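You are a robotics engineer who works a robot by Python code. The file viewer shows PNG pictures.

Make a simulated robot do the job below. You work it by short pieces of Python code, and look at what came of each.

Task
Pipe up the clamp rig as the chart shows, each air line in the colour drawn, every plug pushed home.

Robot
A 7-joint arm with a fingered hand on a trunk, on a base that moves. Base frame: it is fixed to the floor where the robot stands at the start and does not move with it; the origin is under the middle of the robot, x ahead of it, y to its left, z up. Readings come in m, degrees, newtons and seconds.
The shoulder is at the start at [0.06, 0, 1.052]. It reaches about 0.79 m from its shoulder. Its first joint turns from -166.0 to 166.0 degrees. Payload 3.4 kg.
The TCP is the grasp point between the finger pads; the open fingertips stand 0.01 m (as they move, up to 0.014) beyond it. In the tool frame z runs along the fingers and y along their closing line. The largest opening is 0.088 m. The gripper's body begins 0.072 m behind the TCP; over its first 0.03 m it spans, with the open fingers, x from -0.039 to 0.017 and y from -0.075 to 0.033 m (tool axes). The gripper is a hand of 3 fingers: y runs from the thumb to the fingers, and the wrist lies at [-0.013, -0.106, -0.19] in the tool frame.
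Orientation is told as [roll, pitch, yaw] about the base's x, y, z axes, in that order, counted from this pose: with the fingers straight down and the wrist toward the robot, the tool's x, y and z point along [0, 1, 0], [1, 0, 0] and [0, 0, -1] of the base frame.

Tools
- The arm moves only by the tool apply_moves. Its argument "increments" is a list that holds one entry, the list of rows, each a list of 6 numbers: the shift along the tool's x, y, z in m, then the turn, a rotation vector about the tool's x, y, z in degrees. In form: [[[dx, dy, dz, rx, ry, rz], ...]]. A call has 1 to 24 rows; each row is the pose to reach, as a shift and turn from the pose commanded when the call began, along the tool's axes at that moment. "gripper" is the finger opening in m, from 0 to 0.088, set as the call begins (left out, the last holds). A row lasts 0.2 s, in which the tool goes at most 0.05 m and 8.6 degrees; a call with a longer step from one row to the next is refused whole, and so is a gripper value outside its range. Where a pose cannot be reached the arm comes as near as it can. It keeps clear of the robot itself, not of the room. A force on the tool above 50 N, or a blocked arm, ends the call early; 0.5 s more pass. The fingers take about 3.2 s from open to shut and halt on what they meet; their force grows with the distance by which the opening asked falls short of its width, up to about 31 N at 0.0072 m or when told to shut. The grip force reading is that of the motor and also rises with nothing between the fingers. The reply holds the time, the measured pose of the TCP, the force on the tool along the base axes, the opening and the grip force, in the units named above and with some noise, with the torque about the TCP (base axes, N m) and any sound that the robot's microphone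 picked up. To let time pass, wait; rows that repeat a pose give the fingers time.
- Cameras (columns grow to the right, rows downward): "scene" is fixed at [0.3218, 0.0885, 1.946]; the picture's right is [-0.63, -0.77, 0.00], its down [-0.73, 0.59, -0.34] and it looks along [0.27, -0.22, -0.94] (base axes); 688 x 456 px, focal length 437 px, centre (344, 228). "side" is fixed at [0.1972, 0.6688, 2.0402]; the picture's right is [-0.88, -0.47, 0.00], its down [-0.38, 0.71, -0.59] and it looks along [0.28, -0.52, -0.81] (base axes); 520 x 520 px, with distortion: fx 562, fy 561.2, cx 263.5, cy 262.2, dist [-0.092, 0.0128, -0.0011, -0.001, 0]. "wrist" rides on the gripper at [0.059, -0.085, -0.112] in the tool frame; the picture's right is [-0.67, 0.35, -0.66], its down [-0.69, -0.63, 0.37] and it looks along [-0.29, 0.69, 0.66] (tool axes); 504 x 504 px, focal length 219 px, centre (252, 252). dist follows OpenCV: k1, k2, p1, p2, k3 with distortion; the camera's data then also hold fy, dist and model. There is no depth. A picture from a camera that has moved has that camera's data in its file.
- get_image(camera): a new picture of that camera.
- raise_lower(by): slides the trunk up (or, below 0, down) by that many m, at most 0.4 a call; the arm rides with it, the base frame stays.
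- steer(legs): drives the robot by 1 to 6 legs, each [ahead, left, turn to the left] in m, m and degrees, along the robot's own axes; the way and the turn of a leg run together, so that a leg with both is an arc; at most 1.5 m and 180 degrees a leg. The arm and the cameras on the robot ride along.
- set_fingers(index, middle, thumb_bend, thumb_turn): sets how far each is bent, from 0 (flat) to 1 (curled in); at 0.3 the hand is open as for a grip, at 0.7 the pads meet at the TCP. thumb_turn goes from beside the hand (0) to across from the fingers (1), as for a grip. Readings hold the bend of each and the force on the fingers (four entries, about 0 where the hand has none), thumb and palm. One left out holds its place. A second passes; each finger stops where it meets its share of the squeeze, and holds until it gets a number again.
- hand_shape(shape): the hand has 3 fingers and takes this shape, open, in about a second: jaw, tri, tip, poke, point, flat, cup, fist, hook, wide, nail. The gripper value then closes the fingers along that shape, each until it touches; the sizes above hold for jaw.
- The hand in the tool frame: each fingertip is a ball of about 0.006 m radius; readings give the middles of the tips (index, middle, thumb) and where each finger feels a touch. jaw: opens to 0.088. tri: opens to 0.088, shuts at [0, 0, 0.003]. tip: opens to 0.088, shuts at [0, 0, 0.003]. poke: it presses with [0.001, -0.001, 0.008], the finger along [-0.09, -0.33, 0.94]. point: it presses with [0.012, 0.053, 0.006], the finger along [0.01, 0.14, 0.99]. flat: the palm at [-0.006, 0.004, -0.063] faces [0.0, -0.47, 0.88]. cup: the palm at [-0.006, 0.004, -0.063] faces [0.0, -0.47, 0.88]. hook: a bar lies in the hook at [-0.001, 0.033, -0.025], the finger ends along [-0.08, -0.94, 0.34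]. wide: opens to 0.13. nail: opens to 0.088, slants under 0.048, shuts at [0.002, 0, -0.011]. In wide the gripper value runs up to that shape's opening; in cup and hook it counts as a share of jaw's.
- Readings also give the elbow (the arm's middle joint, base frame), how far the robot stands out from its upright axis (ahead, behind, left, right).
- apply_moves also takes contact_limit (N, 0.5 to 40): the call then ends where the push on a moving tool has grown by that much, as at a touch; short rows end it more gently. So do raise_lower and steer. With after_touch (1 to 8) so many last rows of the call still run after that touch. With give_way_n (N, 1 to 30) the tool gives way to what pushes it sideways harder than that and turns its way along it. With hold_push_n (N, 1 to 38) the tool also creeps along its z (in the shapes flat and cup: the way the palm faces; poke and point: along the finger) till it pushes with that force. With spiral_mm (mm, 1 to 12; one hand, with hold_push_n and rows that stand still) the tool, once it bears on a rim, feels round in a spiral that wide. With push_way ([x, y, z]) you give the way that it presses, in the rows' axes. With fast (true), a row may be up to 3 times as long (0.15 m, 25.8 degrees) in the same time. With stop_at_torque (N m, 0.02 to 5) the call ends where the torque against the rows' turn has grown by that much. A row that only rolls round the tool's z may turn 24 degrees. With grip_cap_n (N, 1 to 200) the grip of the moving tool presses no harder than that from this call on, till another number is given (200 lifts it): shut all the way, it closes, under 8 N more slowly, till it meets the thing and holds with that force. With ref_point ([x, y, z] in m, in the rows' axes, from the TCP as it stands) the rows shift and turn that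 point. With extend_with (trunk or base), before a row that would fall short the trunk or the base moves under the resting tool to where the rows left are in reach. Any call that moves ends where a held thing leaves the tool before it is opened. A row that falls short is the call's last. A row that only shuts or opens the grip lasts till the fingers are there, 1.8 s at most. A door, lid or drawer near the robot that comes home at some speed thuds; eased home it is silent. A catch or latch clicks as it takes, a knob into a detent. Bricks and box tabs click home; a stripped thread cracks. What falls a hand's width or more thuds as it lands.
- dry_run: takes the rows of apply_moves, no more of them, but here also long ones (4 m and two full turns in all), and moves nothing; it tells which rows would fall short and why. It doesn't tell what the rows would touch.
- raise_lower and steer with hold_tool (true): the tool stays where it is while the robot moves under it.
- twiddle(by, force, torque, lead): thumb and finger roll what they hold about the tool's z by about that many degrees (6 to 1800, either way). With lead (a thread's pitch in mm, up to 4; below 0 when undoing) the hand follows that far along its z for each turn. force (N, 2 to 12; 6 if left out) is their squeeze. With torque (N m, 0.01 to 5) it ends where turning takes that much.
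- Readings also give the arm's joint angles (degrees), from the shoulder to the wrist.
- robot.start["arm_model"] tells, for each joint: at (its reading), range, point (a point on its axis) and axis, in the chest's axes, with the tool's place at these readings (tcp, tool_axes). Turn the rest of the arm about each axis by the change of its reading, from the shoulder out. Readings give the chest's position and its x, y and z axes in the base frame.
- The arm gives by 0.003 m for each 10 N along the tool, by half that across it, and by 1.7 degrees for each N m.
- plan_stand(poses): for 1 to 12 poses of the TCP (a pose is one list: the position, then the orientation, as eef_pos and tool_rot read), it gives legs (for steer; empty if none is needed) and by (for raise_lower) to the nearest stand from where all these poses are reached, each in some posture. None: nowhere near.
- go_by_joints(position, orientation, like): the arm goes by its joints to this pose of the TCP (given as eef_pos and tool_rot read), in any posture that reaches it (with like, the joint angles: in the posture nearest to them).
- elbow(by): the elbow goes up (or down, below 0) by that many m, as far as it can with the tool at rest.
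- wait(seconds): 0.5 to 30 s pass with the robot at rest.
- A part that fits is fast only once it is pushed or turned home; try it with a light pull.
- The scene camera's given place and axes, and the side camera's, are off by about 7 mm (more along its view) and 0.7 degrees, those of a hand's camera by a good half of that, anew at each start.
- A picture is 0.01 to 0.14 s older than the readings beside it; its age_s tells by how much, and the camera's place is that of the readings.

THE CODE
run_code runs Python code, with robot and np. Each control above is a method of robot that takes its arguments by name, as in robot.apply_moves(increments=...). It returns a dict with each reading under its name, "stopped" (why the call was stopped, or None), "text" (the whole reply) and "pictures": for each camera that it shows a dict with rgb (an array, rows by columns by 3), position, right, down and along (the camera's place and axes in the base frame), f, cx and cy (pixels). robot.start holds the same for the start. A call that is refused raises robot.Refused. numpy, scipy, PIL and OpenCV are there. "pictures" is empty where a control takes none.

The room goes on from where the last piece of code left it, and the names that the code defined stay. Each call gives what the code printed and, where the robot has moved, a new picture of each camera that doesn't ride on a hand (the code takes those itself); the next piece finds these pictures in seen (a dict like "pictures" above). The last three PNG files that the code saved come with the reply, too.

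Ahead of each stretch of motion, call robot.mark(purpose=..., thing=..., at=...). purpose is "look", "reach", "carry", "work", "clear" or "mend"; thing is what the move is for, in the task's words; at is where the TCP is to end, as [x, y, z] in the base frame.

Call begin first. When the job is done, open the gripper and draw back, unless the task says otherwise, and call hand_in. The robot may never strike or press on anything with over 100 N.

Request:
begin()

```text
The code runs in /workdir/runs/start0.
clock: 0.0
eef_pos: [0.2602, -0.2853, 1.1313]
tool_rot: [0.0, -0.1, 0.0]
contact_force: [-0.2, -0.5, -0.3]
torque: [0.0, 0.0, 0.01]
grip_width: 0.0876
gripper_force: 0.0
shape: jaw
bend: [0.3, 0.3, 0.3, 0.97]
finger forces: [0.0, 0.0, 0.0, 0.0, 0.0, 0.0]
fingertips: [[0.0058, 0.0489, 0.0018], [-0.009, 0.0505, 0.0027], [0.0001, -0.0502, 0.001]]
joint angles: [-18.1, -33.0, -65.0, 102.5, -2.4, 66.7, -49.4]
elbow: [-0.0555, -0.0678, 1.2766]
trunk travel left (down, up): [-0.525, 0.065]
robot x, y, heading: [0.0005, 0.0001, 0.1]
stands out: [0.324, 0.245, 0.24, 0.347]
chest position: [-0.0, 0.0008, 1.0512]
chest axes: [[1.0, 0.0, 0.001], [0.0, 1.0, -0.0001], [-0.001, 0.0001, 1.0]]
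at 0 s; pictures: scene, side
```

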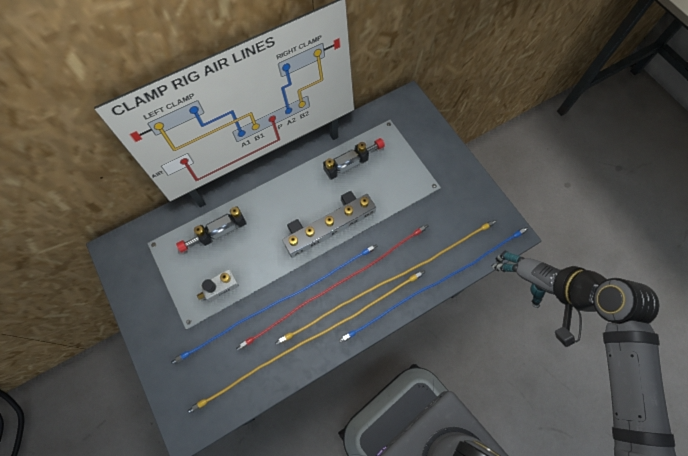

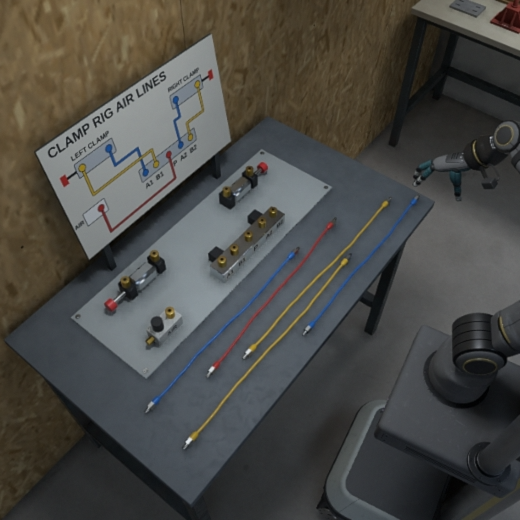

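```python
import pprint, cv2
from PIL import Image
s=robot.start
for k,v in s.items():
    if k not in('pictures',): print(k, v)
for k,p in s['pictures'].items():
    print(k,{a:(b if a!='rgb' else b.shape) for a,b in p.items()})
    Image.fromarray(p['rgb']).resize((p['rgb'].shape[1]*3,p['rgb'].shape[0]*3),Image.LANCZOS).save(k+'.png')
w=robot.get_image(camera='wrist')
print(w['text'])
p=w['pictures']['wrist']
print({a:(b if a!='rgb' else b.shape) for a,b in p.items()})
Image.fromarray(p['rgb']).resize((1008,1008),Image.LANCZOS).save('wrist.png')
print([x for x in dir(robot)])
```

```text
stopped None
text clock: 0.0
eef_pos: [0.2602, -0.2853, 1.1313]
tool_rot: [0.0, -0.1, 0.0]
contact_force: [-0.2, -0.5, -0.3]
torque: [0.0, 0.0, 0.01]
grip_width: 0.0876
gripper_force: 0.0
shape: jaw
bend: [0.3, 0.3, 0.3, 0.97]
finger forces: [0.0, 0.0, 0.0, 0.0, 0.0, 0.0]
fingertips: [[0.0058, 0.0489, 0.0018], [-0.009, 0.0505, 0.0027], [0.0001, -0.0502, 0.001]]
joint angles: [-18.1, -33.0, -65.0, 102.5, -2.4, 66.7, -49.4]
elbow: [-0.0555, -0.0678, 1.2766]
trunk travel left (down, up): [-0.525, 0.065]
robot x, y, heading: [0.0005, 0.0001, 0.1]
stands out: [0.324, 0.245, 0.24, 0.347]
chest position: [-0.0, 0.0008, 1.0512]
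chest axes: [[1.0, 0.0, 0.001], [0.0, 1.0, -0.0001], [-0.001, 0.0001, 1.0]]
clock 0.0
eef_pos [0.2602, -0.2853, 1.1313]
tool_rot [0.0, -0.1, 0.0]
contact_force [-0.2, -0.5, -0.3]
torque [0.0, 0.0, 0.01]
grip_width 0.0876
gripper_force 0.0
shape jaw
bend [0.3, 0.3, 0.3, 0.97]
finger forces [0.0, 0.0, 0.0, 0.0, 0.0, 0.0]
fingertips [[0.0058, 0.0489, 0.0018], [-0.009, 0.0505, 0.0027], [0.0001, -0.0502, 0.001]]
joint angles [-18.1, -33.0, -65.0, 102.5, -2.4, 66.7, -49.4]
elbow [-0.0555, -0.0678, 1.2766]
trunk travel left (down, up) [-0.525, 0.065]
robot x, y, heading [0.0005, 0.0001, 0.1]
stands out [0.324, 0.245, 0.24, 0.347]
chest position [-0.0, 0.0008, 1.0512]
chest axes [[1.0, 0.0, 0.001], [0.0, 1.0, -0.0001], [-0.001, 0.0001, 1.0]]
arm_model {'at': [-18.1, -33.01, -65.04, 102.45, -2.39, 66.7, -49.43], 'range': [[-164.0, 164.0], [-84.0, 118.0], [-147.0, 147.0], [2.0, 147.0], [-164.0, 164.0], [-115.0, 115.0], [-172.0, 172.0]], 'point': [[0.0609, 0.0, -0.1532], [0.061, -0.0001, 0.0003], [0.0206, -0.0133, 0.0658], [-0.0524, -0.0699, 0.2266], [0.0059, -0.1504, 0.2607], [0.157, -0.2978, 0.2697], [0.1991, -0.2978, 0.2138]], 'axis': [[-0.001, 0.0001, -1.0], [-0.3107, 0.9505, 0.0003], [-0.517, -0.1693, 0.8391], [0.5921, 0.6372, 0.4933], [0.7152, -0.6977, 0.0429], [0.6071, 0.6504, 0.4566], [0.6011, 0.0, -0.7992]], 'slides': [False, False, False, False, False, False, False], 'tcp': [0.2627, -0.2851, 0.0798], 'tool_axes': [[-0.0001, 1.0, 0.0], [1.0, 0.0001, -0.0009], [-0.0009, 0.0, -1.0]]}
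scene {'position': array([0.3218, 0.0885, 1.946 ]), 'right': array([-0.6333, -0.7739,  0.    ]), 'down': array([-0.7265,  0.5945, -0.3447]), 'along': array([ 0.2667, -0.2183, -0.9387]), 'f': 436.9, 'cx': 344.0, 'cy': 228.0, 'age_s': 0.048, 'rgb': (456, 688, 3)}
wrist {'position': array([ 0.1759, -0.2261,  1.2439]), 'right': array([ 0.3471, -0.6705,  0.6557]), 'down': array([-0.6301, -0.6846, -0.3666]), 'along': array([ 0.6946, -0.2859, -0.6601]), 'f': 218.9, 'cx': 252.0, 'cy': 252.0, 'age_s': 0.021, 'rgb': (504, 504, 3)}
side {'position': array([0.1972, 0.6688, 2.0402]), 'right': array([-0.8836, -0.4683,  0.    ]), 'down': array([-0.3782,  0.7135, -0.5898]), 'along': array([ 0.2762, -0.5212, -0.8075]), 'f': 562.0, 'cx': 263.5, 'cy': 262.2, 'fy': 561.2, 'dist': array([-0.092 ,  0.0128, -0.0011, -0.001 ,  0.    ]), 'model': 'radial', 'age_s': 0.034, 'rgb': (520, 520, 3)}
taken
{'position': array([ 0.1759, -0.2261,  1.2439]), 'right': array([ 0.3471, -0.6705,  0.6557]), 'down': array([-0.6301, -0.6846, -0.3666]), 'along': array([ 0.6946, -0.2859, -0.6601]), 'f': 218.9, 'cx': 252.0, 'cy': 252.0, 'age_s': 0.021, 'rgb': (504, 504, 3)}
['Refused', '__class__', '__delattr__', '__dict__', '__dir__', '__doc__', '__eq__', '__firstlineno__', '__format__', '__ge__', '__getattr__', '__getattribute__', '__getstate__', '__gt__', '__hash__', '__init__', '__init_subclass__', '__le__', '__lt__', '__module__', '__ne__', '__new__', '__reduce__', '__reduce_ex__', '__repr__', '__setattr__', '__sizeof__', '__static_attributes__', '__str__', '__subclasshook__', '__weakref__', '_answer', '_n', 'start']
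at 0 s; pictures: side.png, wrist.png
```

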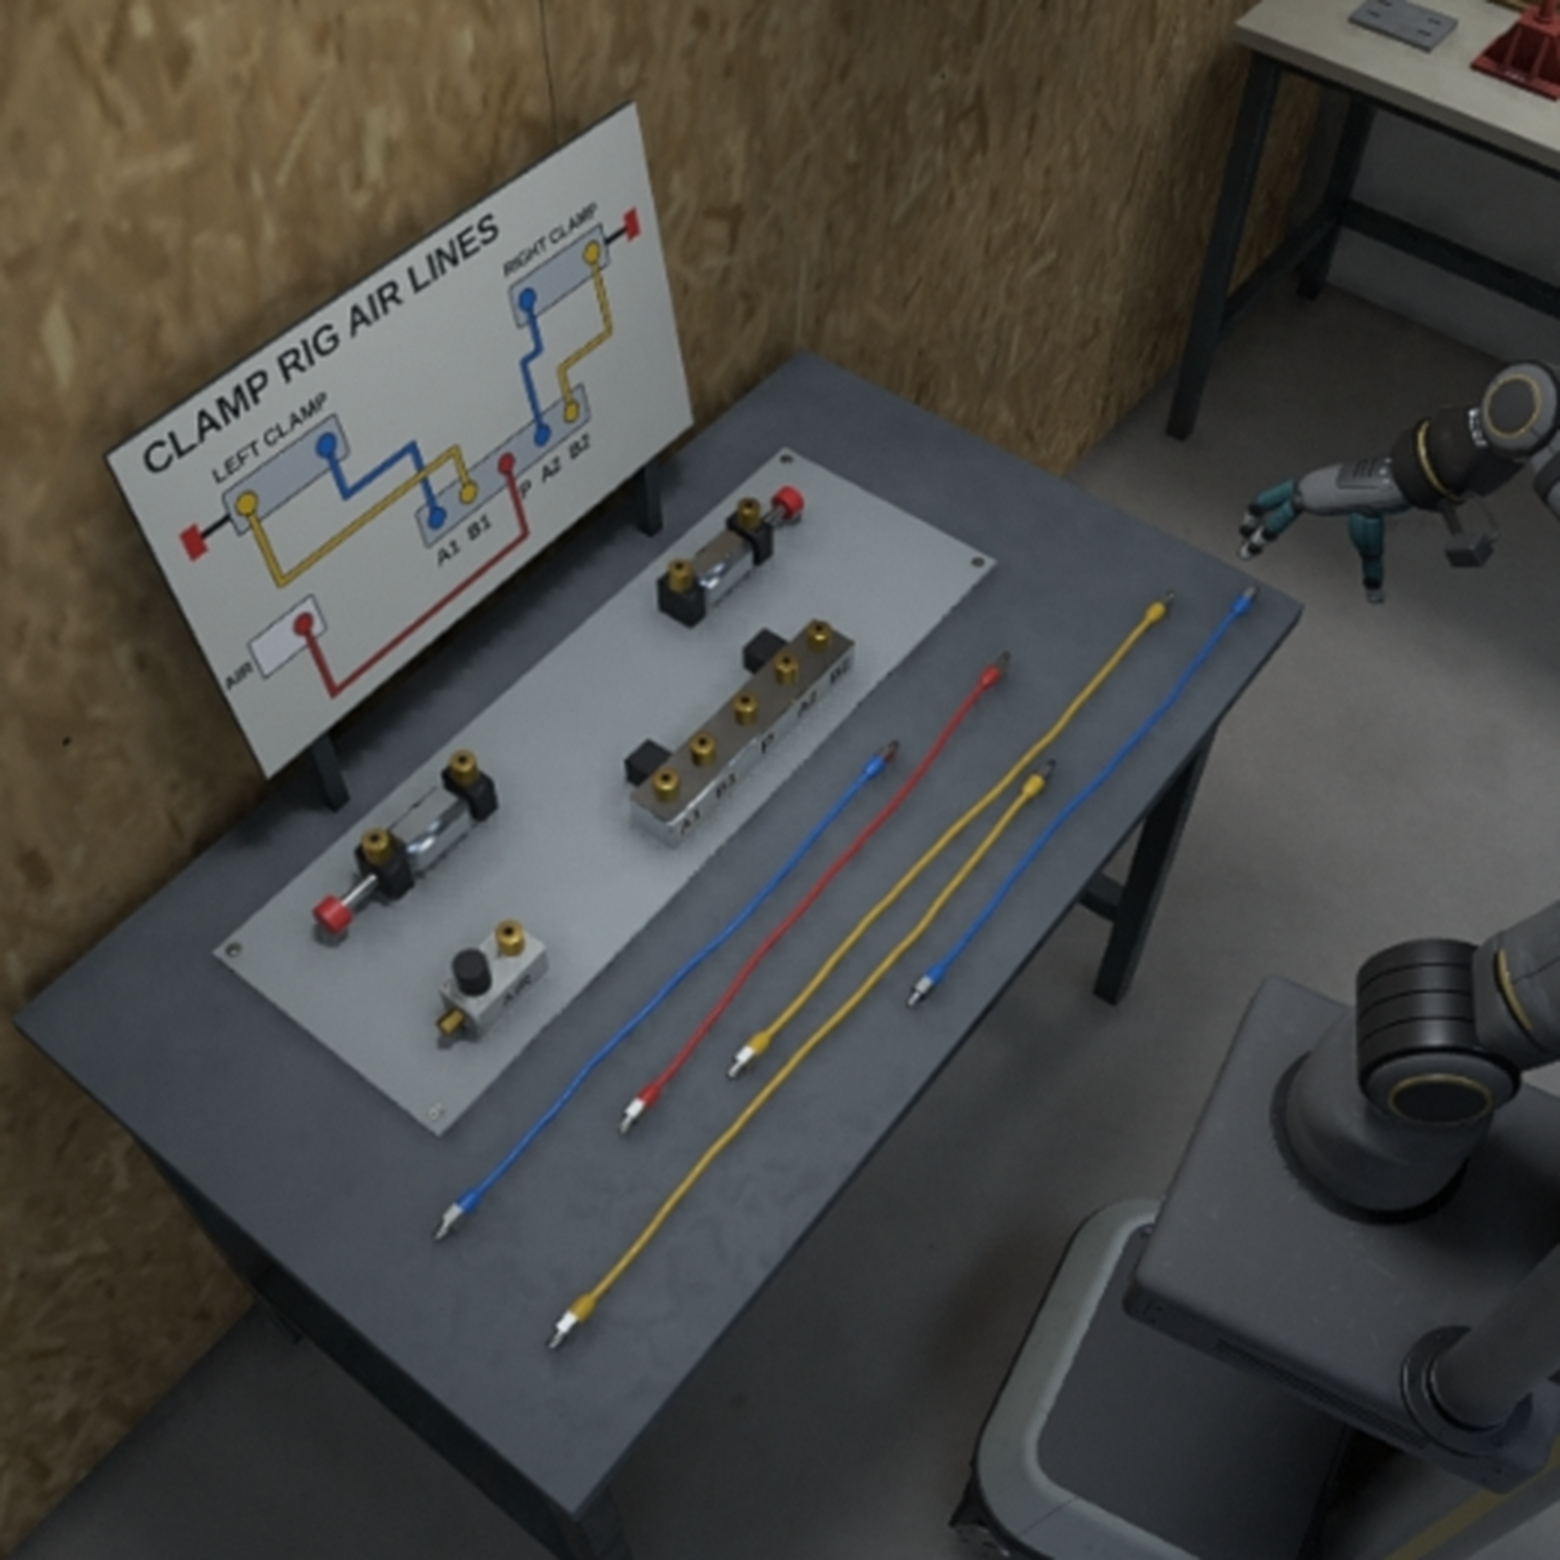

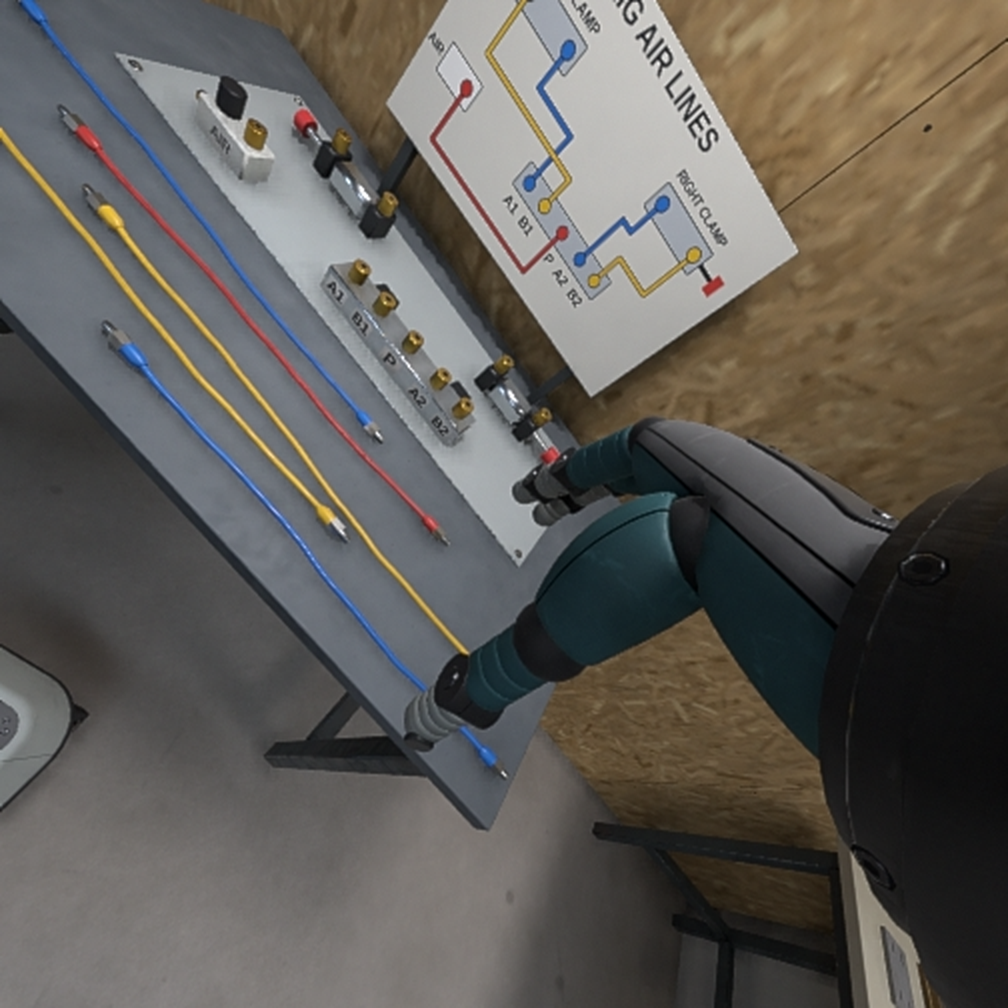

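View /workdir/runs/start0/scene.png

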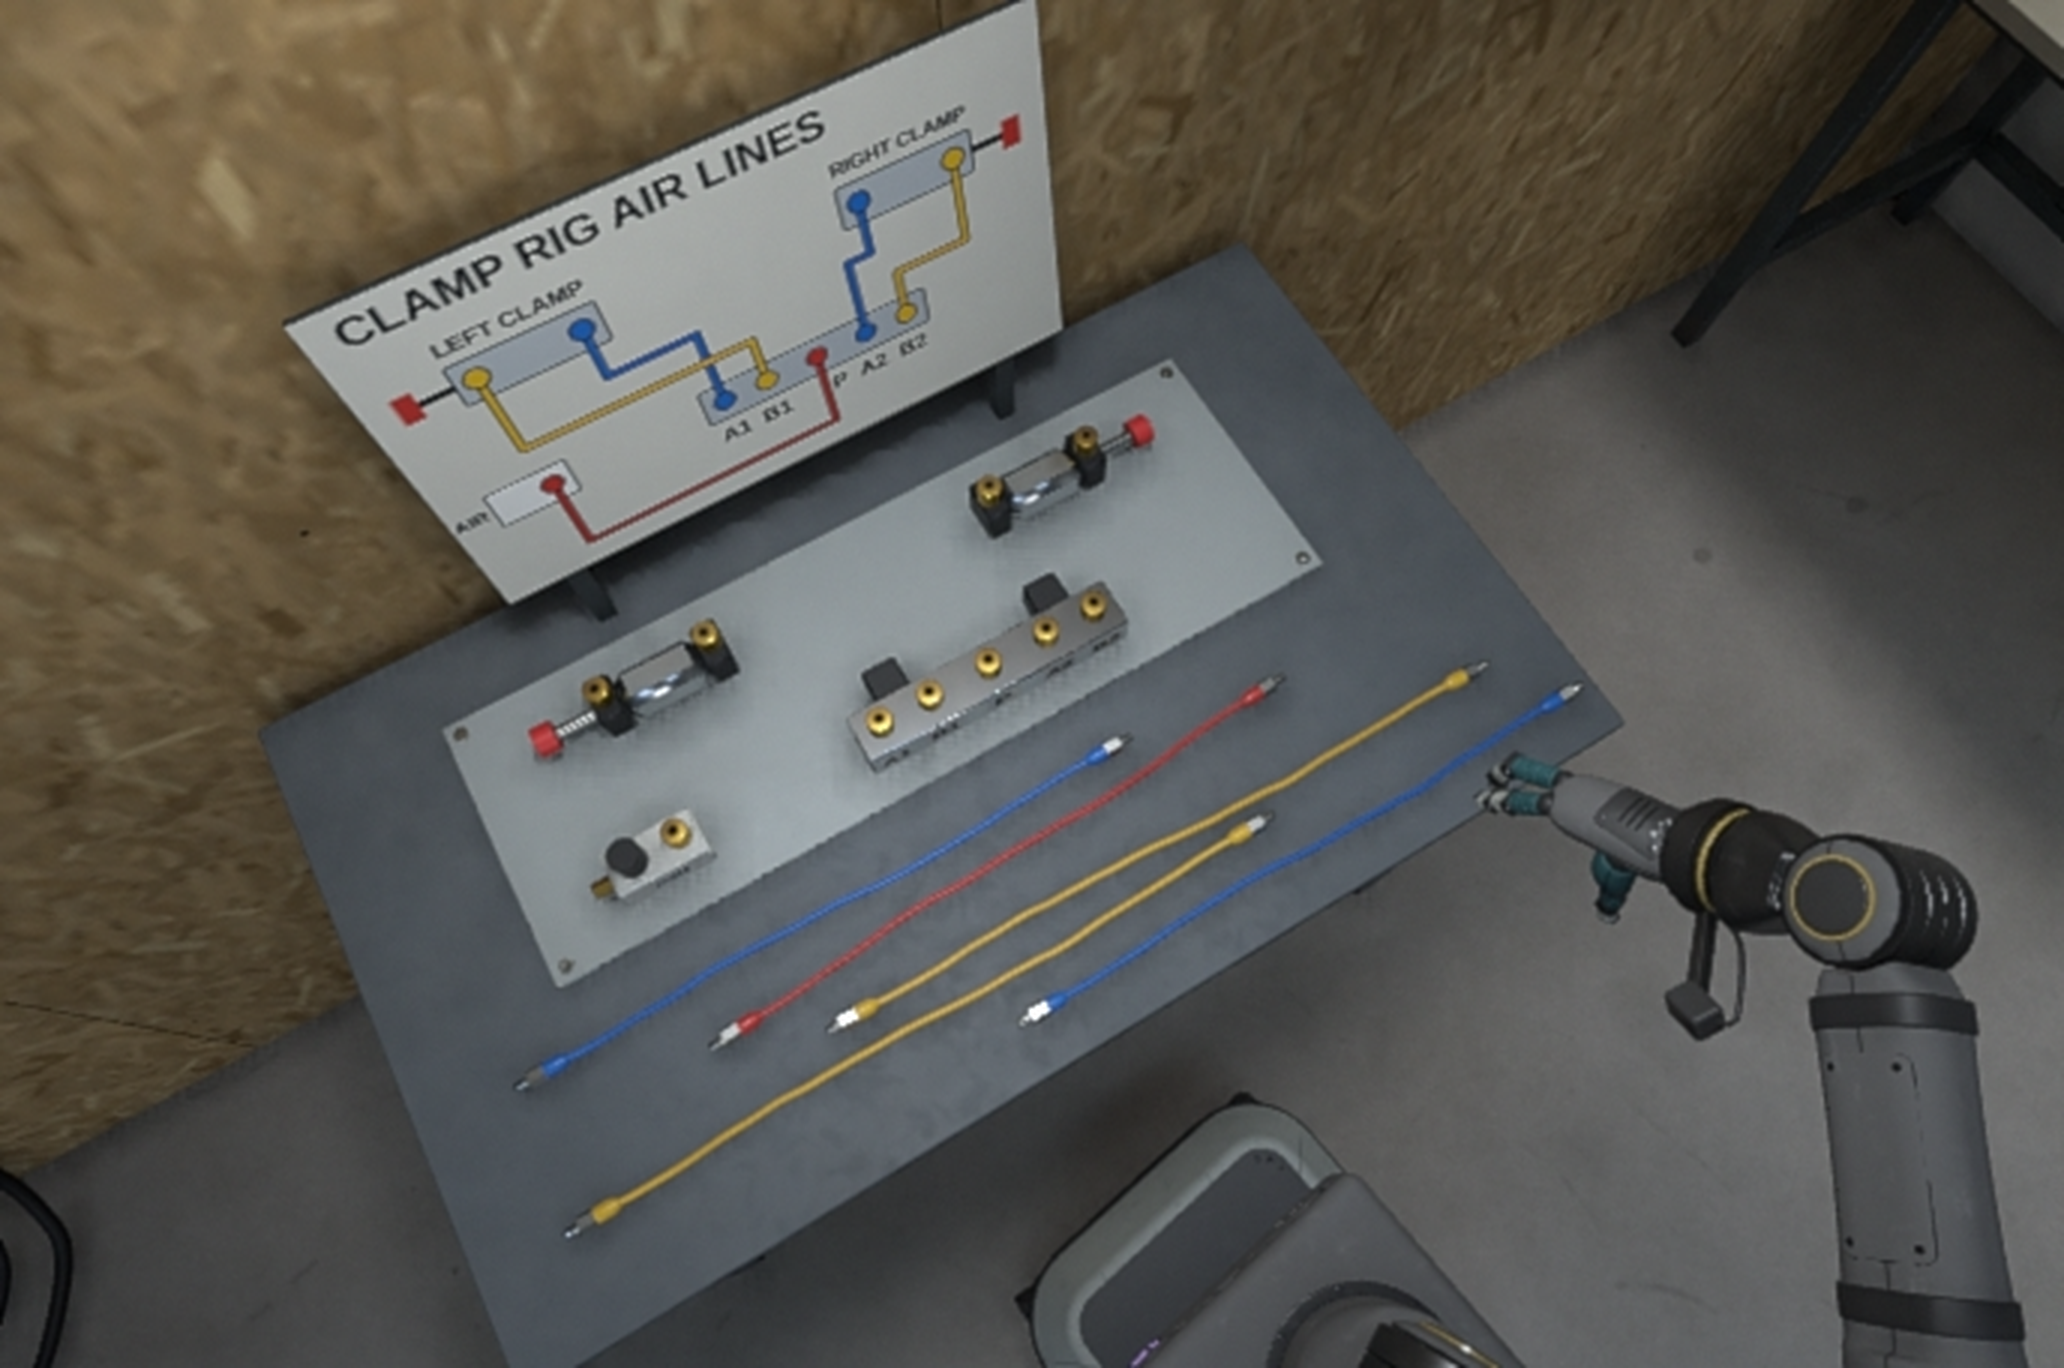

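```python
def grab(cam,n=1):
    ims=[];
    for i in range(n):
        p=robot.get_image(camera=cam)['pictures'][cam]
        ims.append(p['rgb'].astype(np.float32))
    p=dict(p); p['rgb']=np.clip(np.mean(ims,0),0,255).astype(np.uint8); p['f32']=np.mean(ims,0)
    return p
P0={c:grab(c,8) for c in ['scene','side','wrist']}
def crop(p,x0,y0,x1,y1,s,name,grid=10,gain=1.0):
    im=p['f32'] if 'f32' in p else p['rgb'].astype(np.float32)
    im=np.clip(im*gain,0,255)
    M=np.array([[s,0,-(x0-0.5)*s-0.5],[0,s,-(y0-0.5)*s-0.5]],float)
    out=cv2.warpAffine(im,M,(int((x1-x0)*s),int((y1-y0)*s)),flags=cv2.INTER_CUBIC)
    out=np.clip(out,0,255).astype(np.uint8).copy()
    if grid:
        for x in range(int(np.ceil(x0/grid))*grid,int(x1),grid):
            X=int((x-x0)*s); cv2.line(out,(X,0),(X,8),(255,255,0),1); cv2.putText(out,str(x),(X+2,18),0,0.35,(255,255,0),1)
        for y in range(int(np.ceil(y0/grid))*grid,int(y1),grid):
            Y=int((y-y0)*s); cv2.line(out,(0,Y),(8,Y),(255,255,0),1); cv2.putText(out,str(y),(10,Y+4),0,0.35,(255,255,0),1)
    if name: Image.fromarray(out).save(name)
    return out
# continuous coordinates: u = x0 + X/s  (pixel i covers i..i+1)
crop(P0['scene'],160,190,320,310,9,'a.png',gain=1.3)
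crop(P0['scene'],280,120,440,260,9,'b.png',gain=1.3)
crop(P0['scene'],160,310,370,430,7,'c.png',gain=1.3)
print(robot.wait(seconds=0.5)['clock']) if False else None
```

```text
at 0 s; pictures: a.png, b.png, c.png
```

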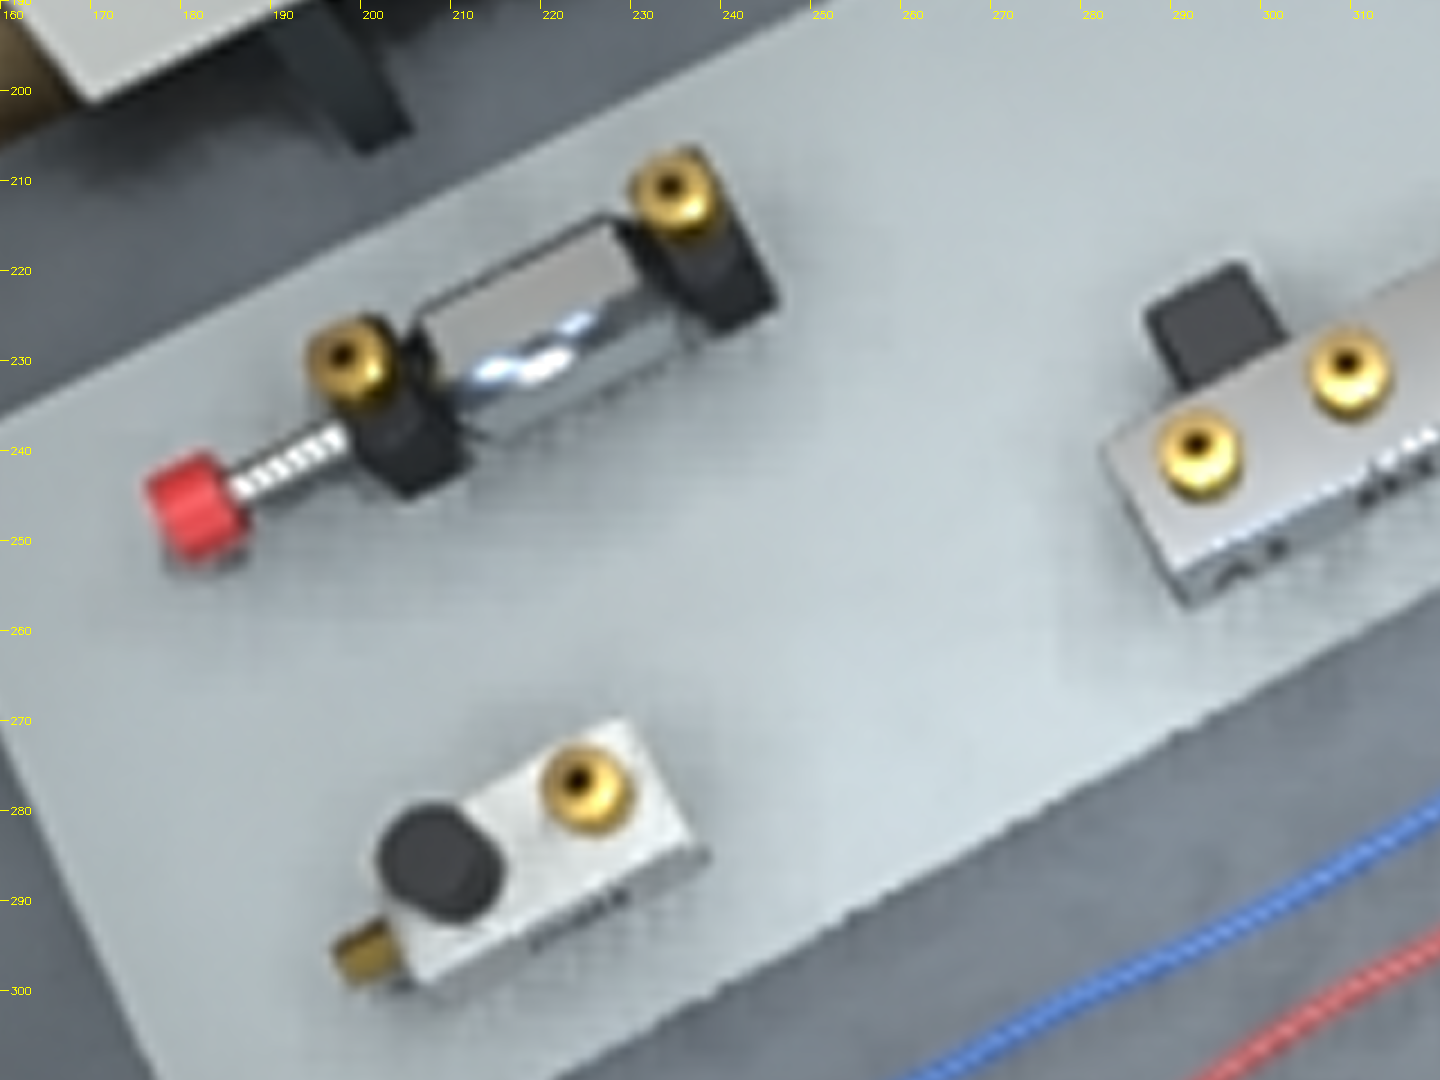

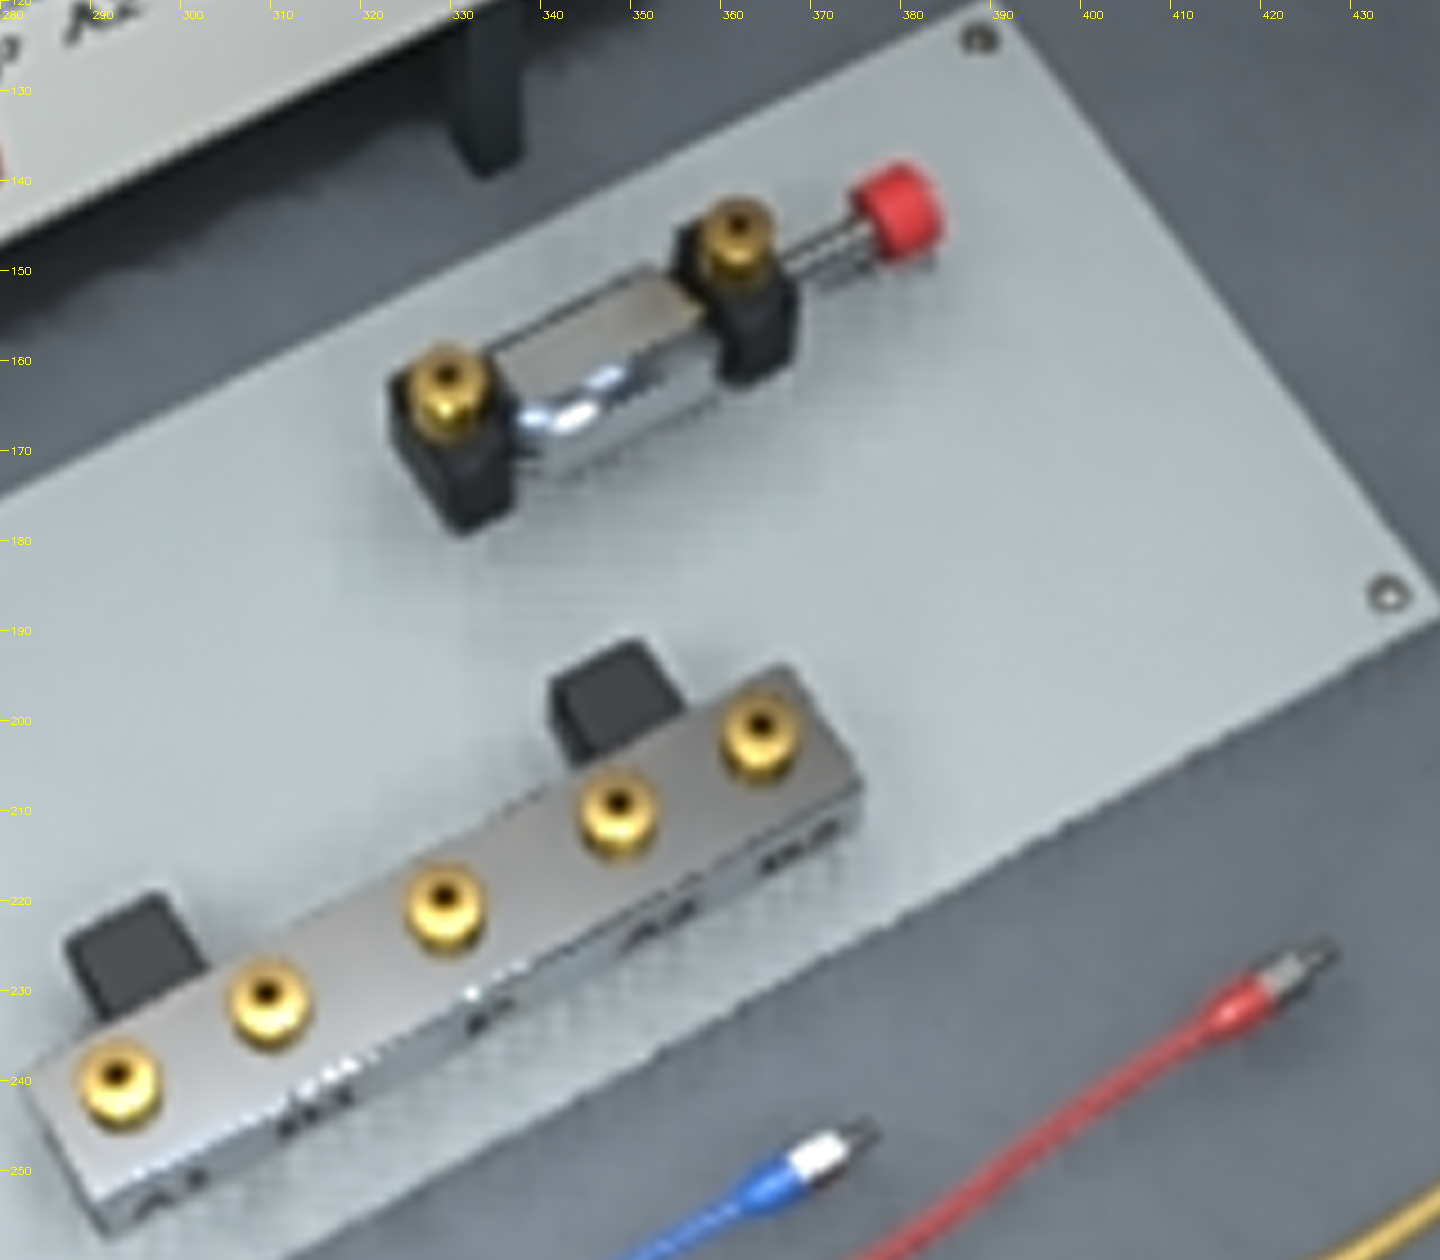

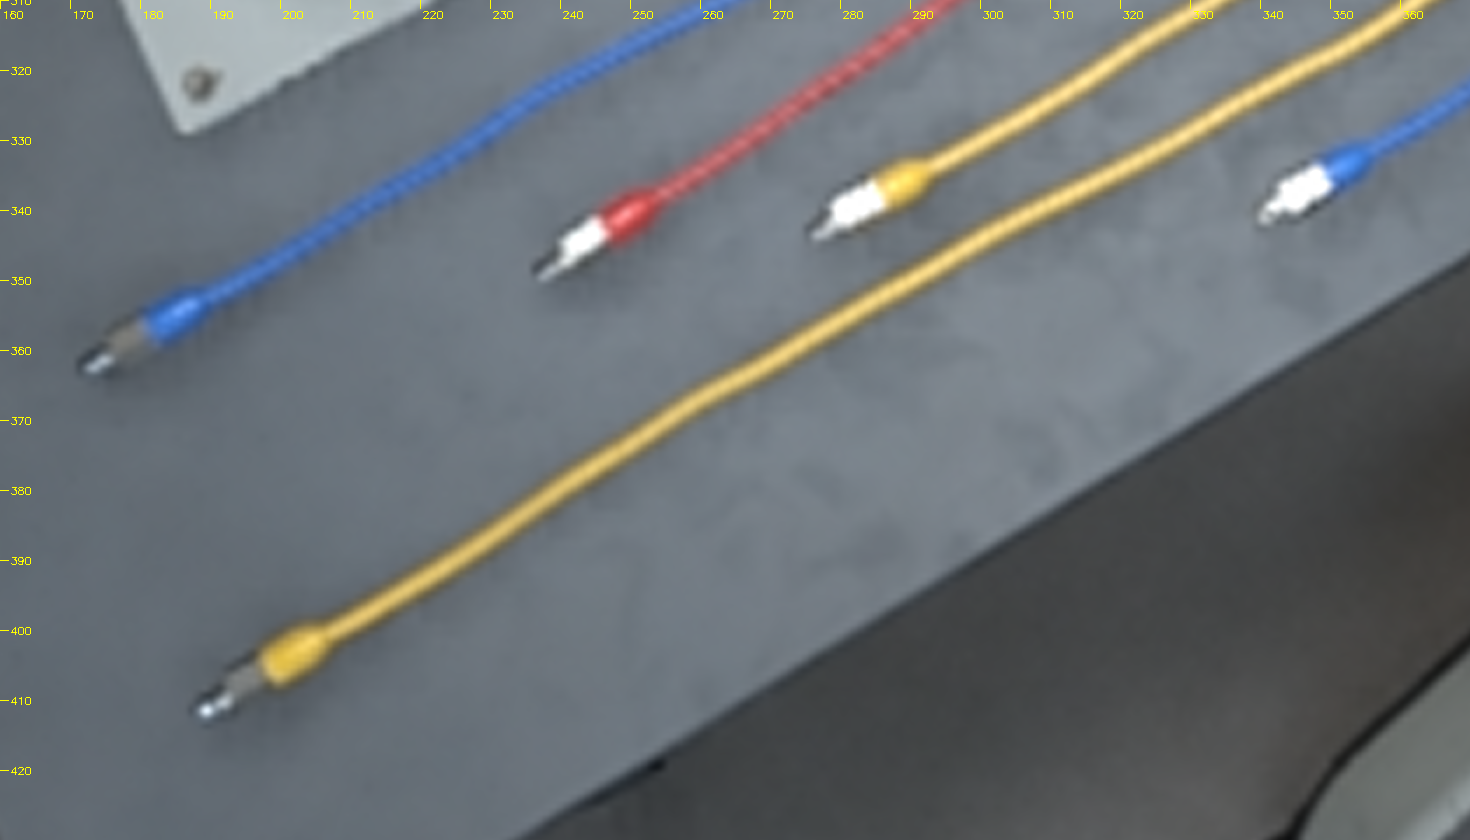

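```python
crop(P0['side'],65,230,245,385,8,'a.png',gain=1.5)
crop(P0['side'],205,140,365,280,9,'b.png',gain=1.5)
crop(P0['wrist'],20,15,290,290,5,'c.png',gain=1.2)
```

```text
at 0 s; pictures: a.png, b.png, c.png
```

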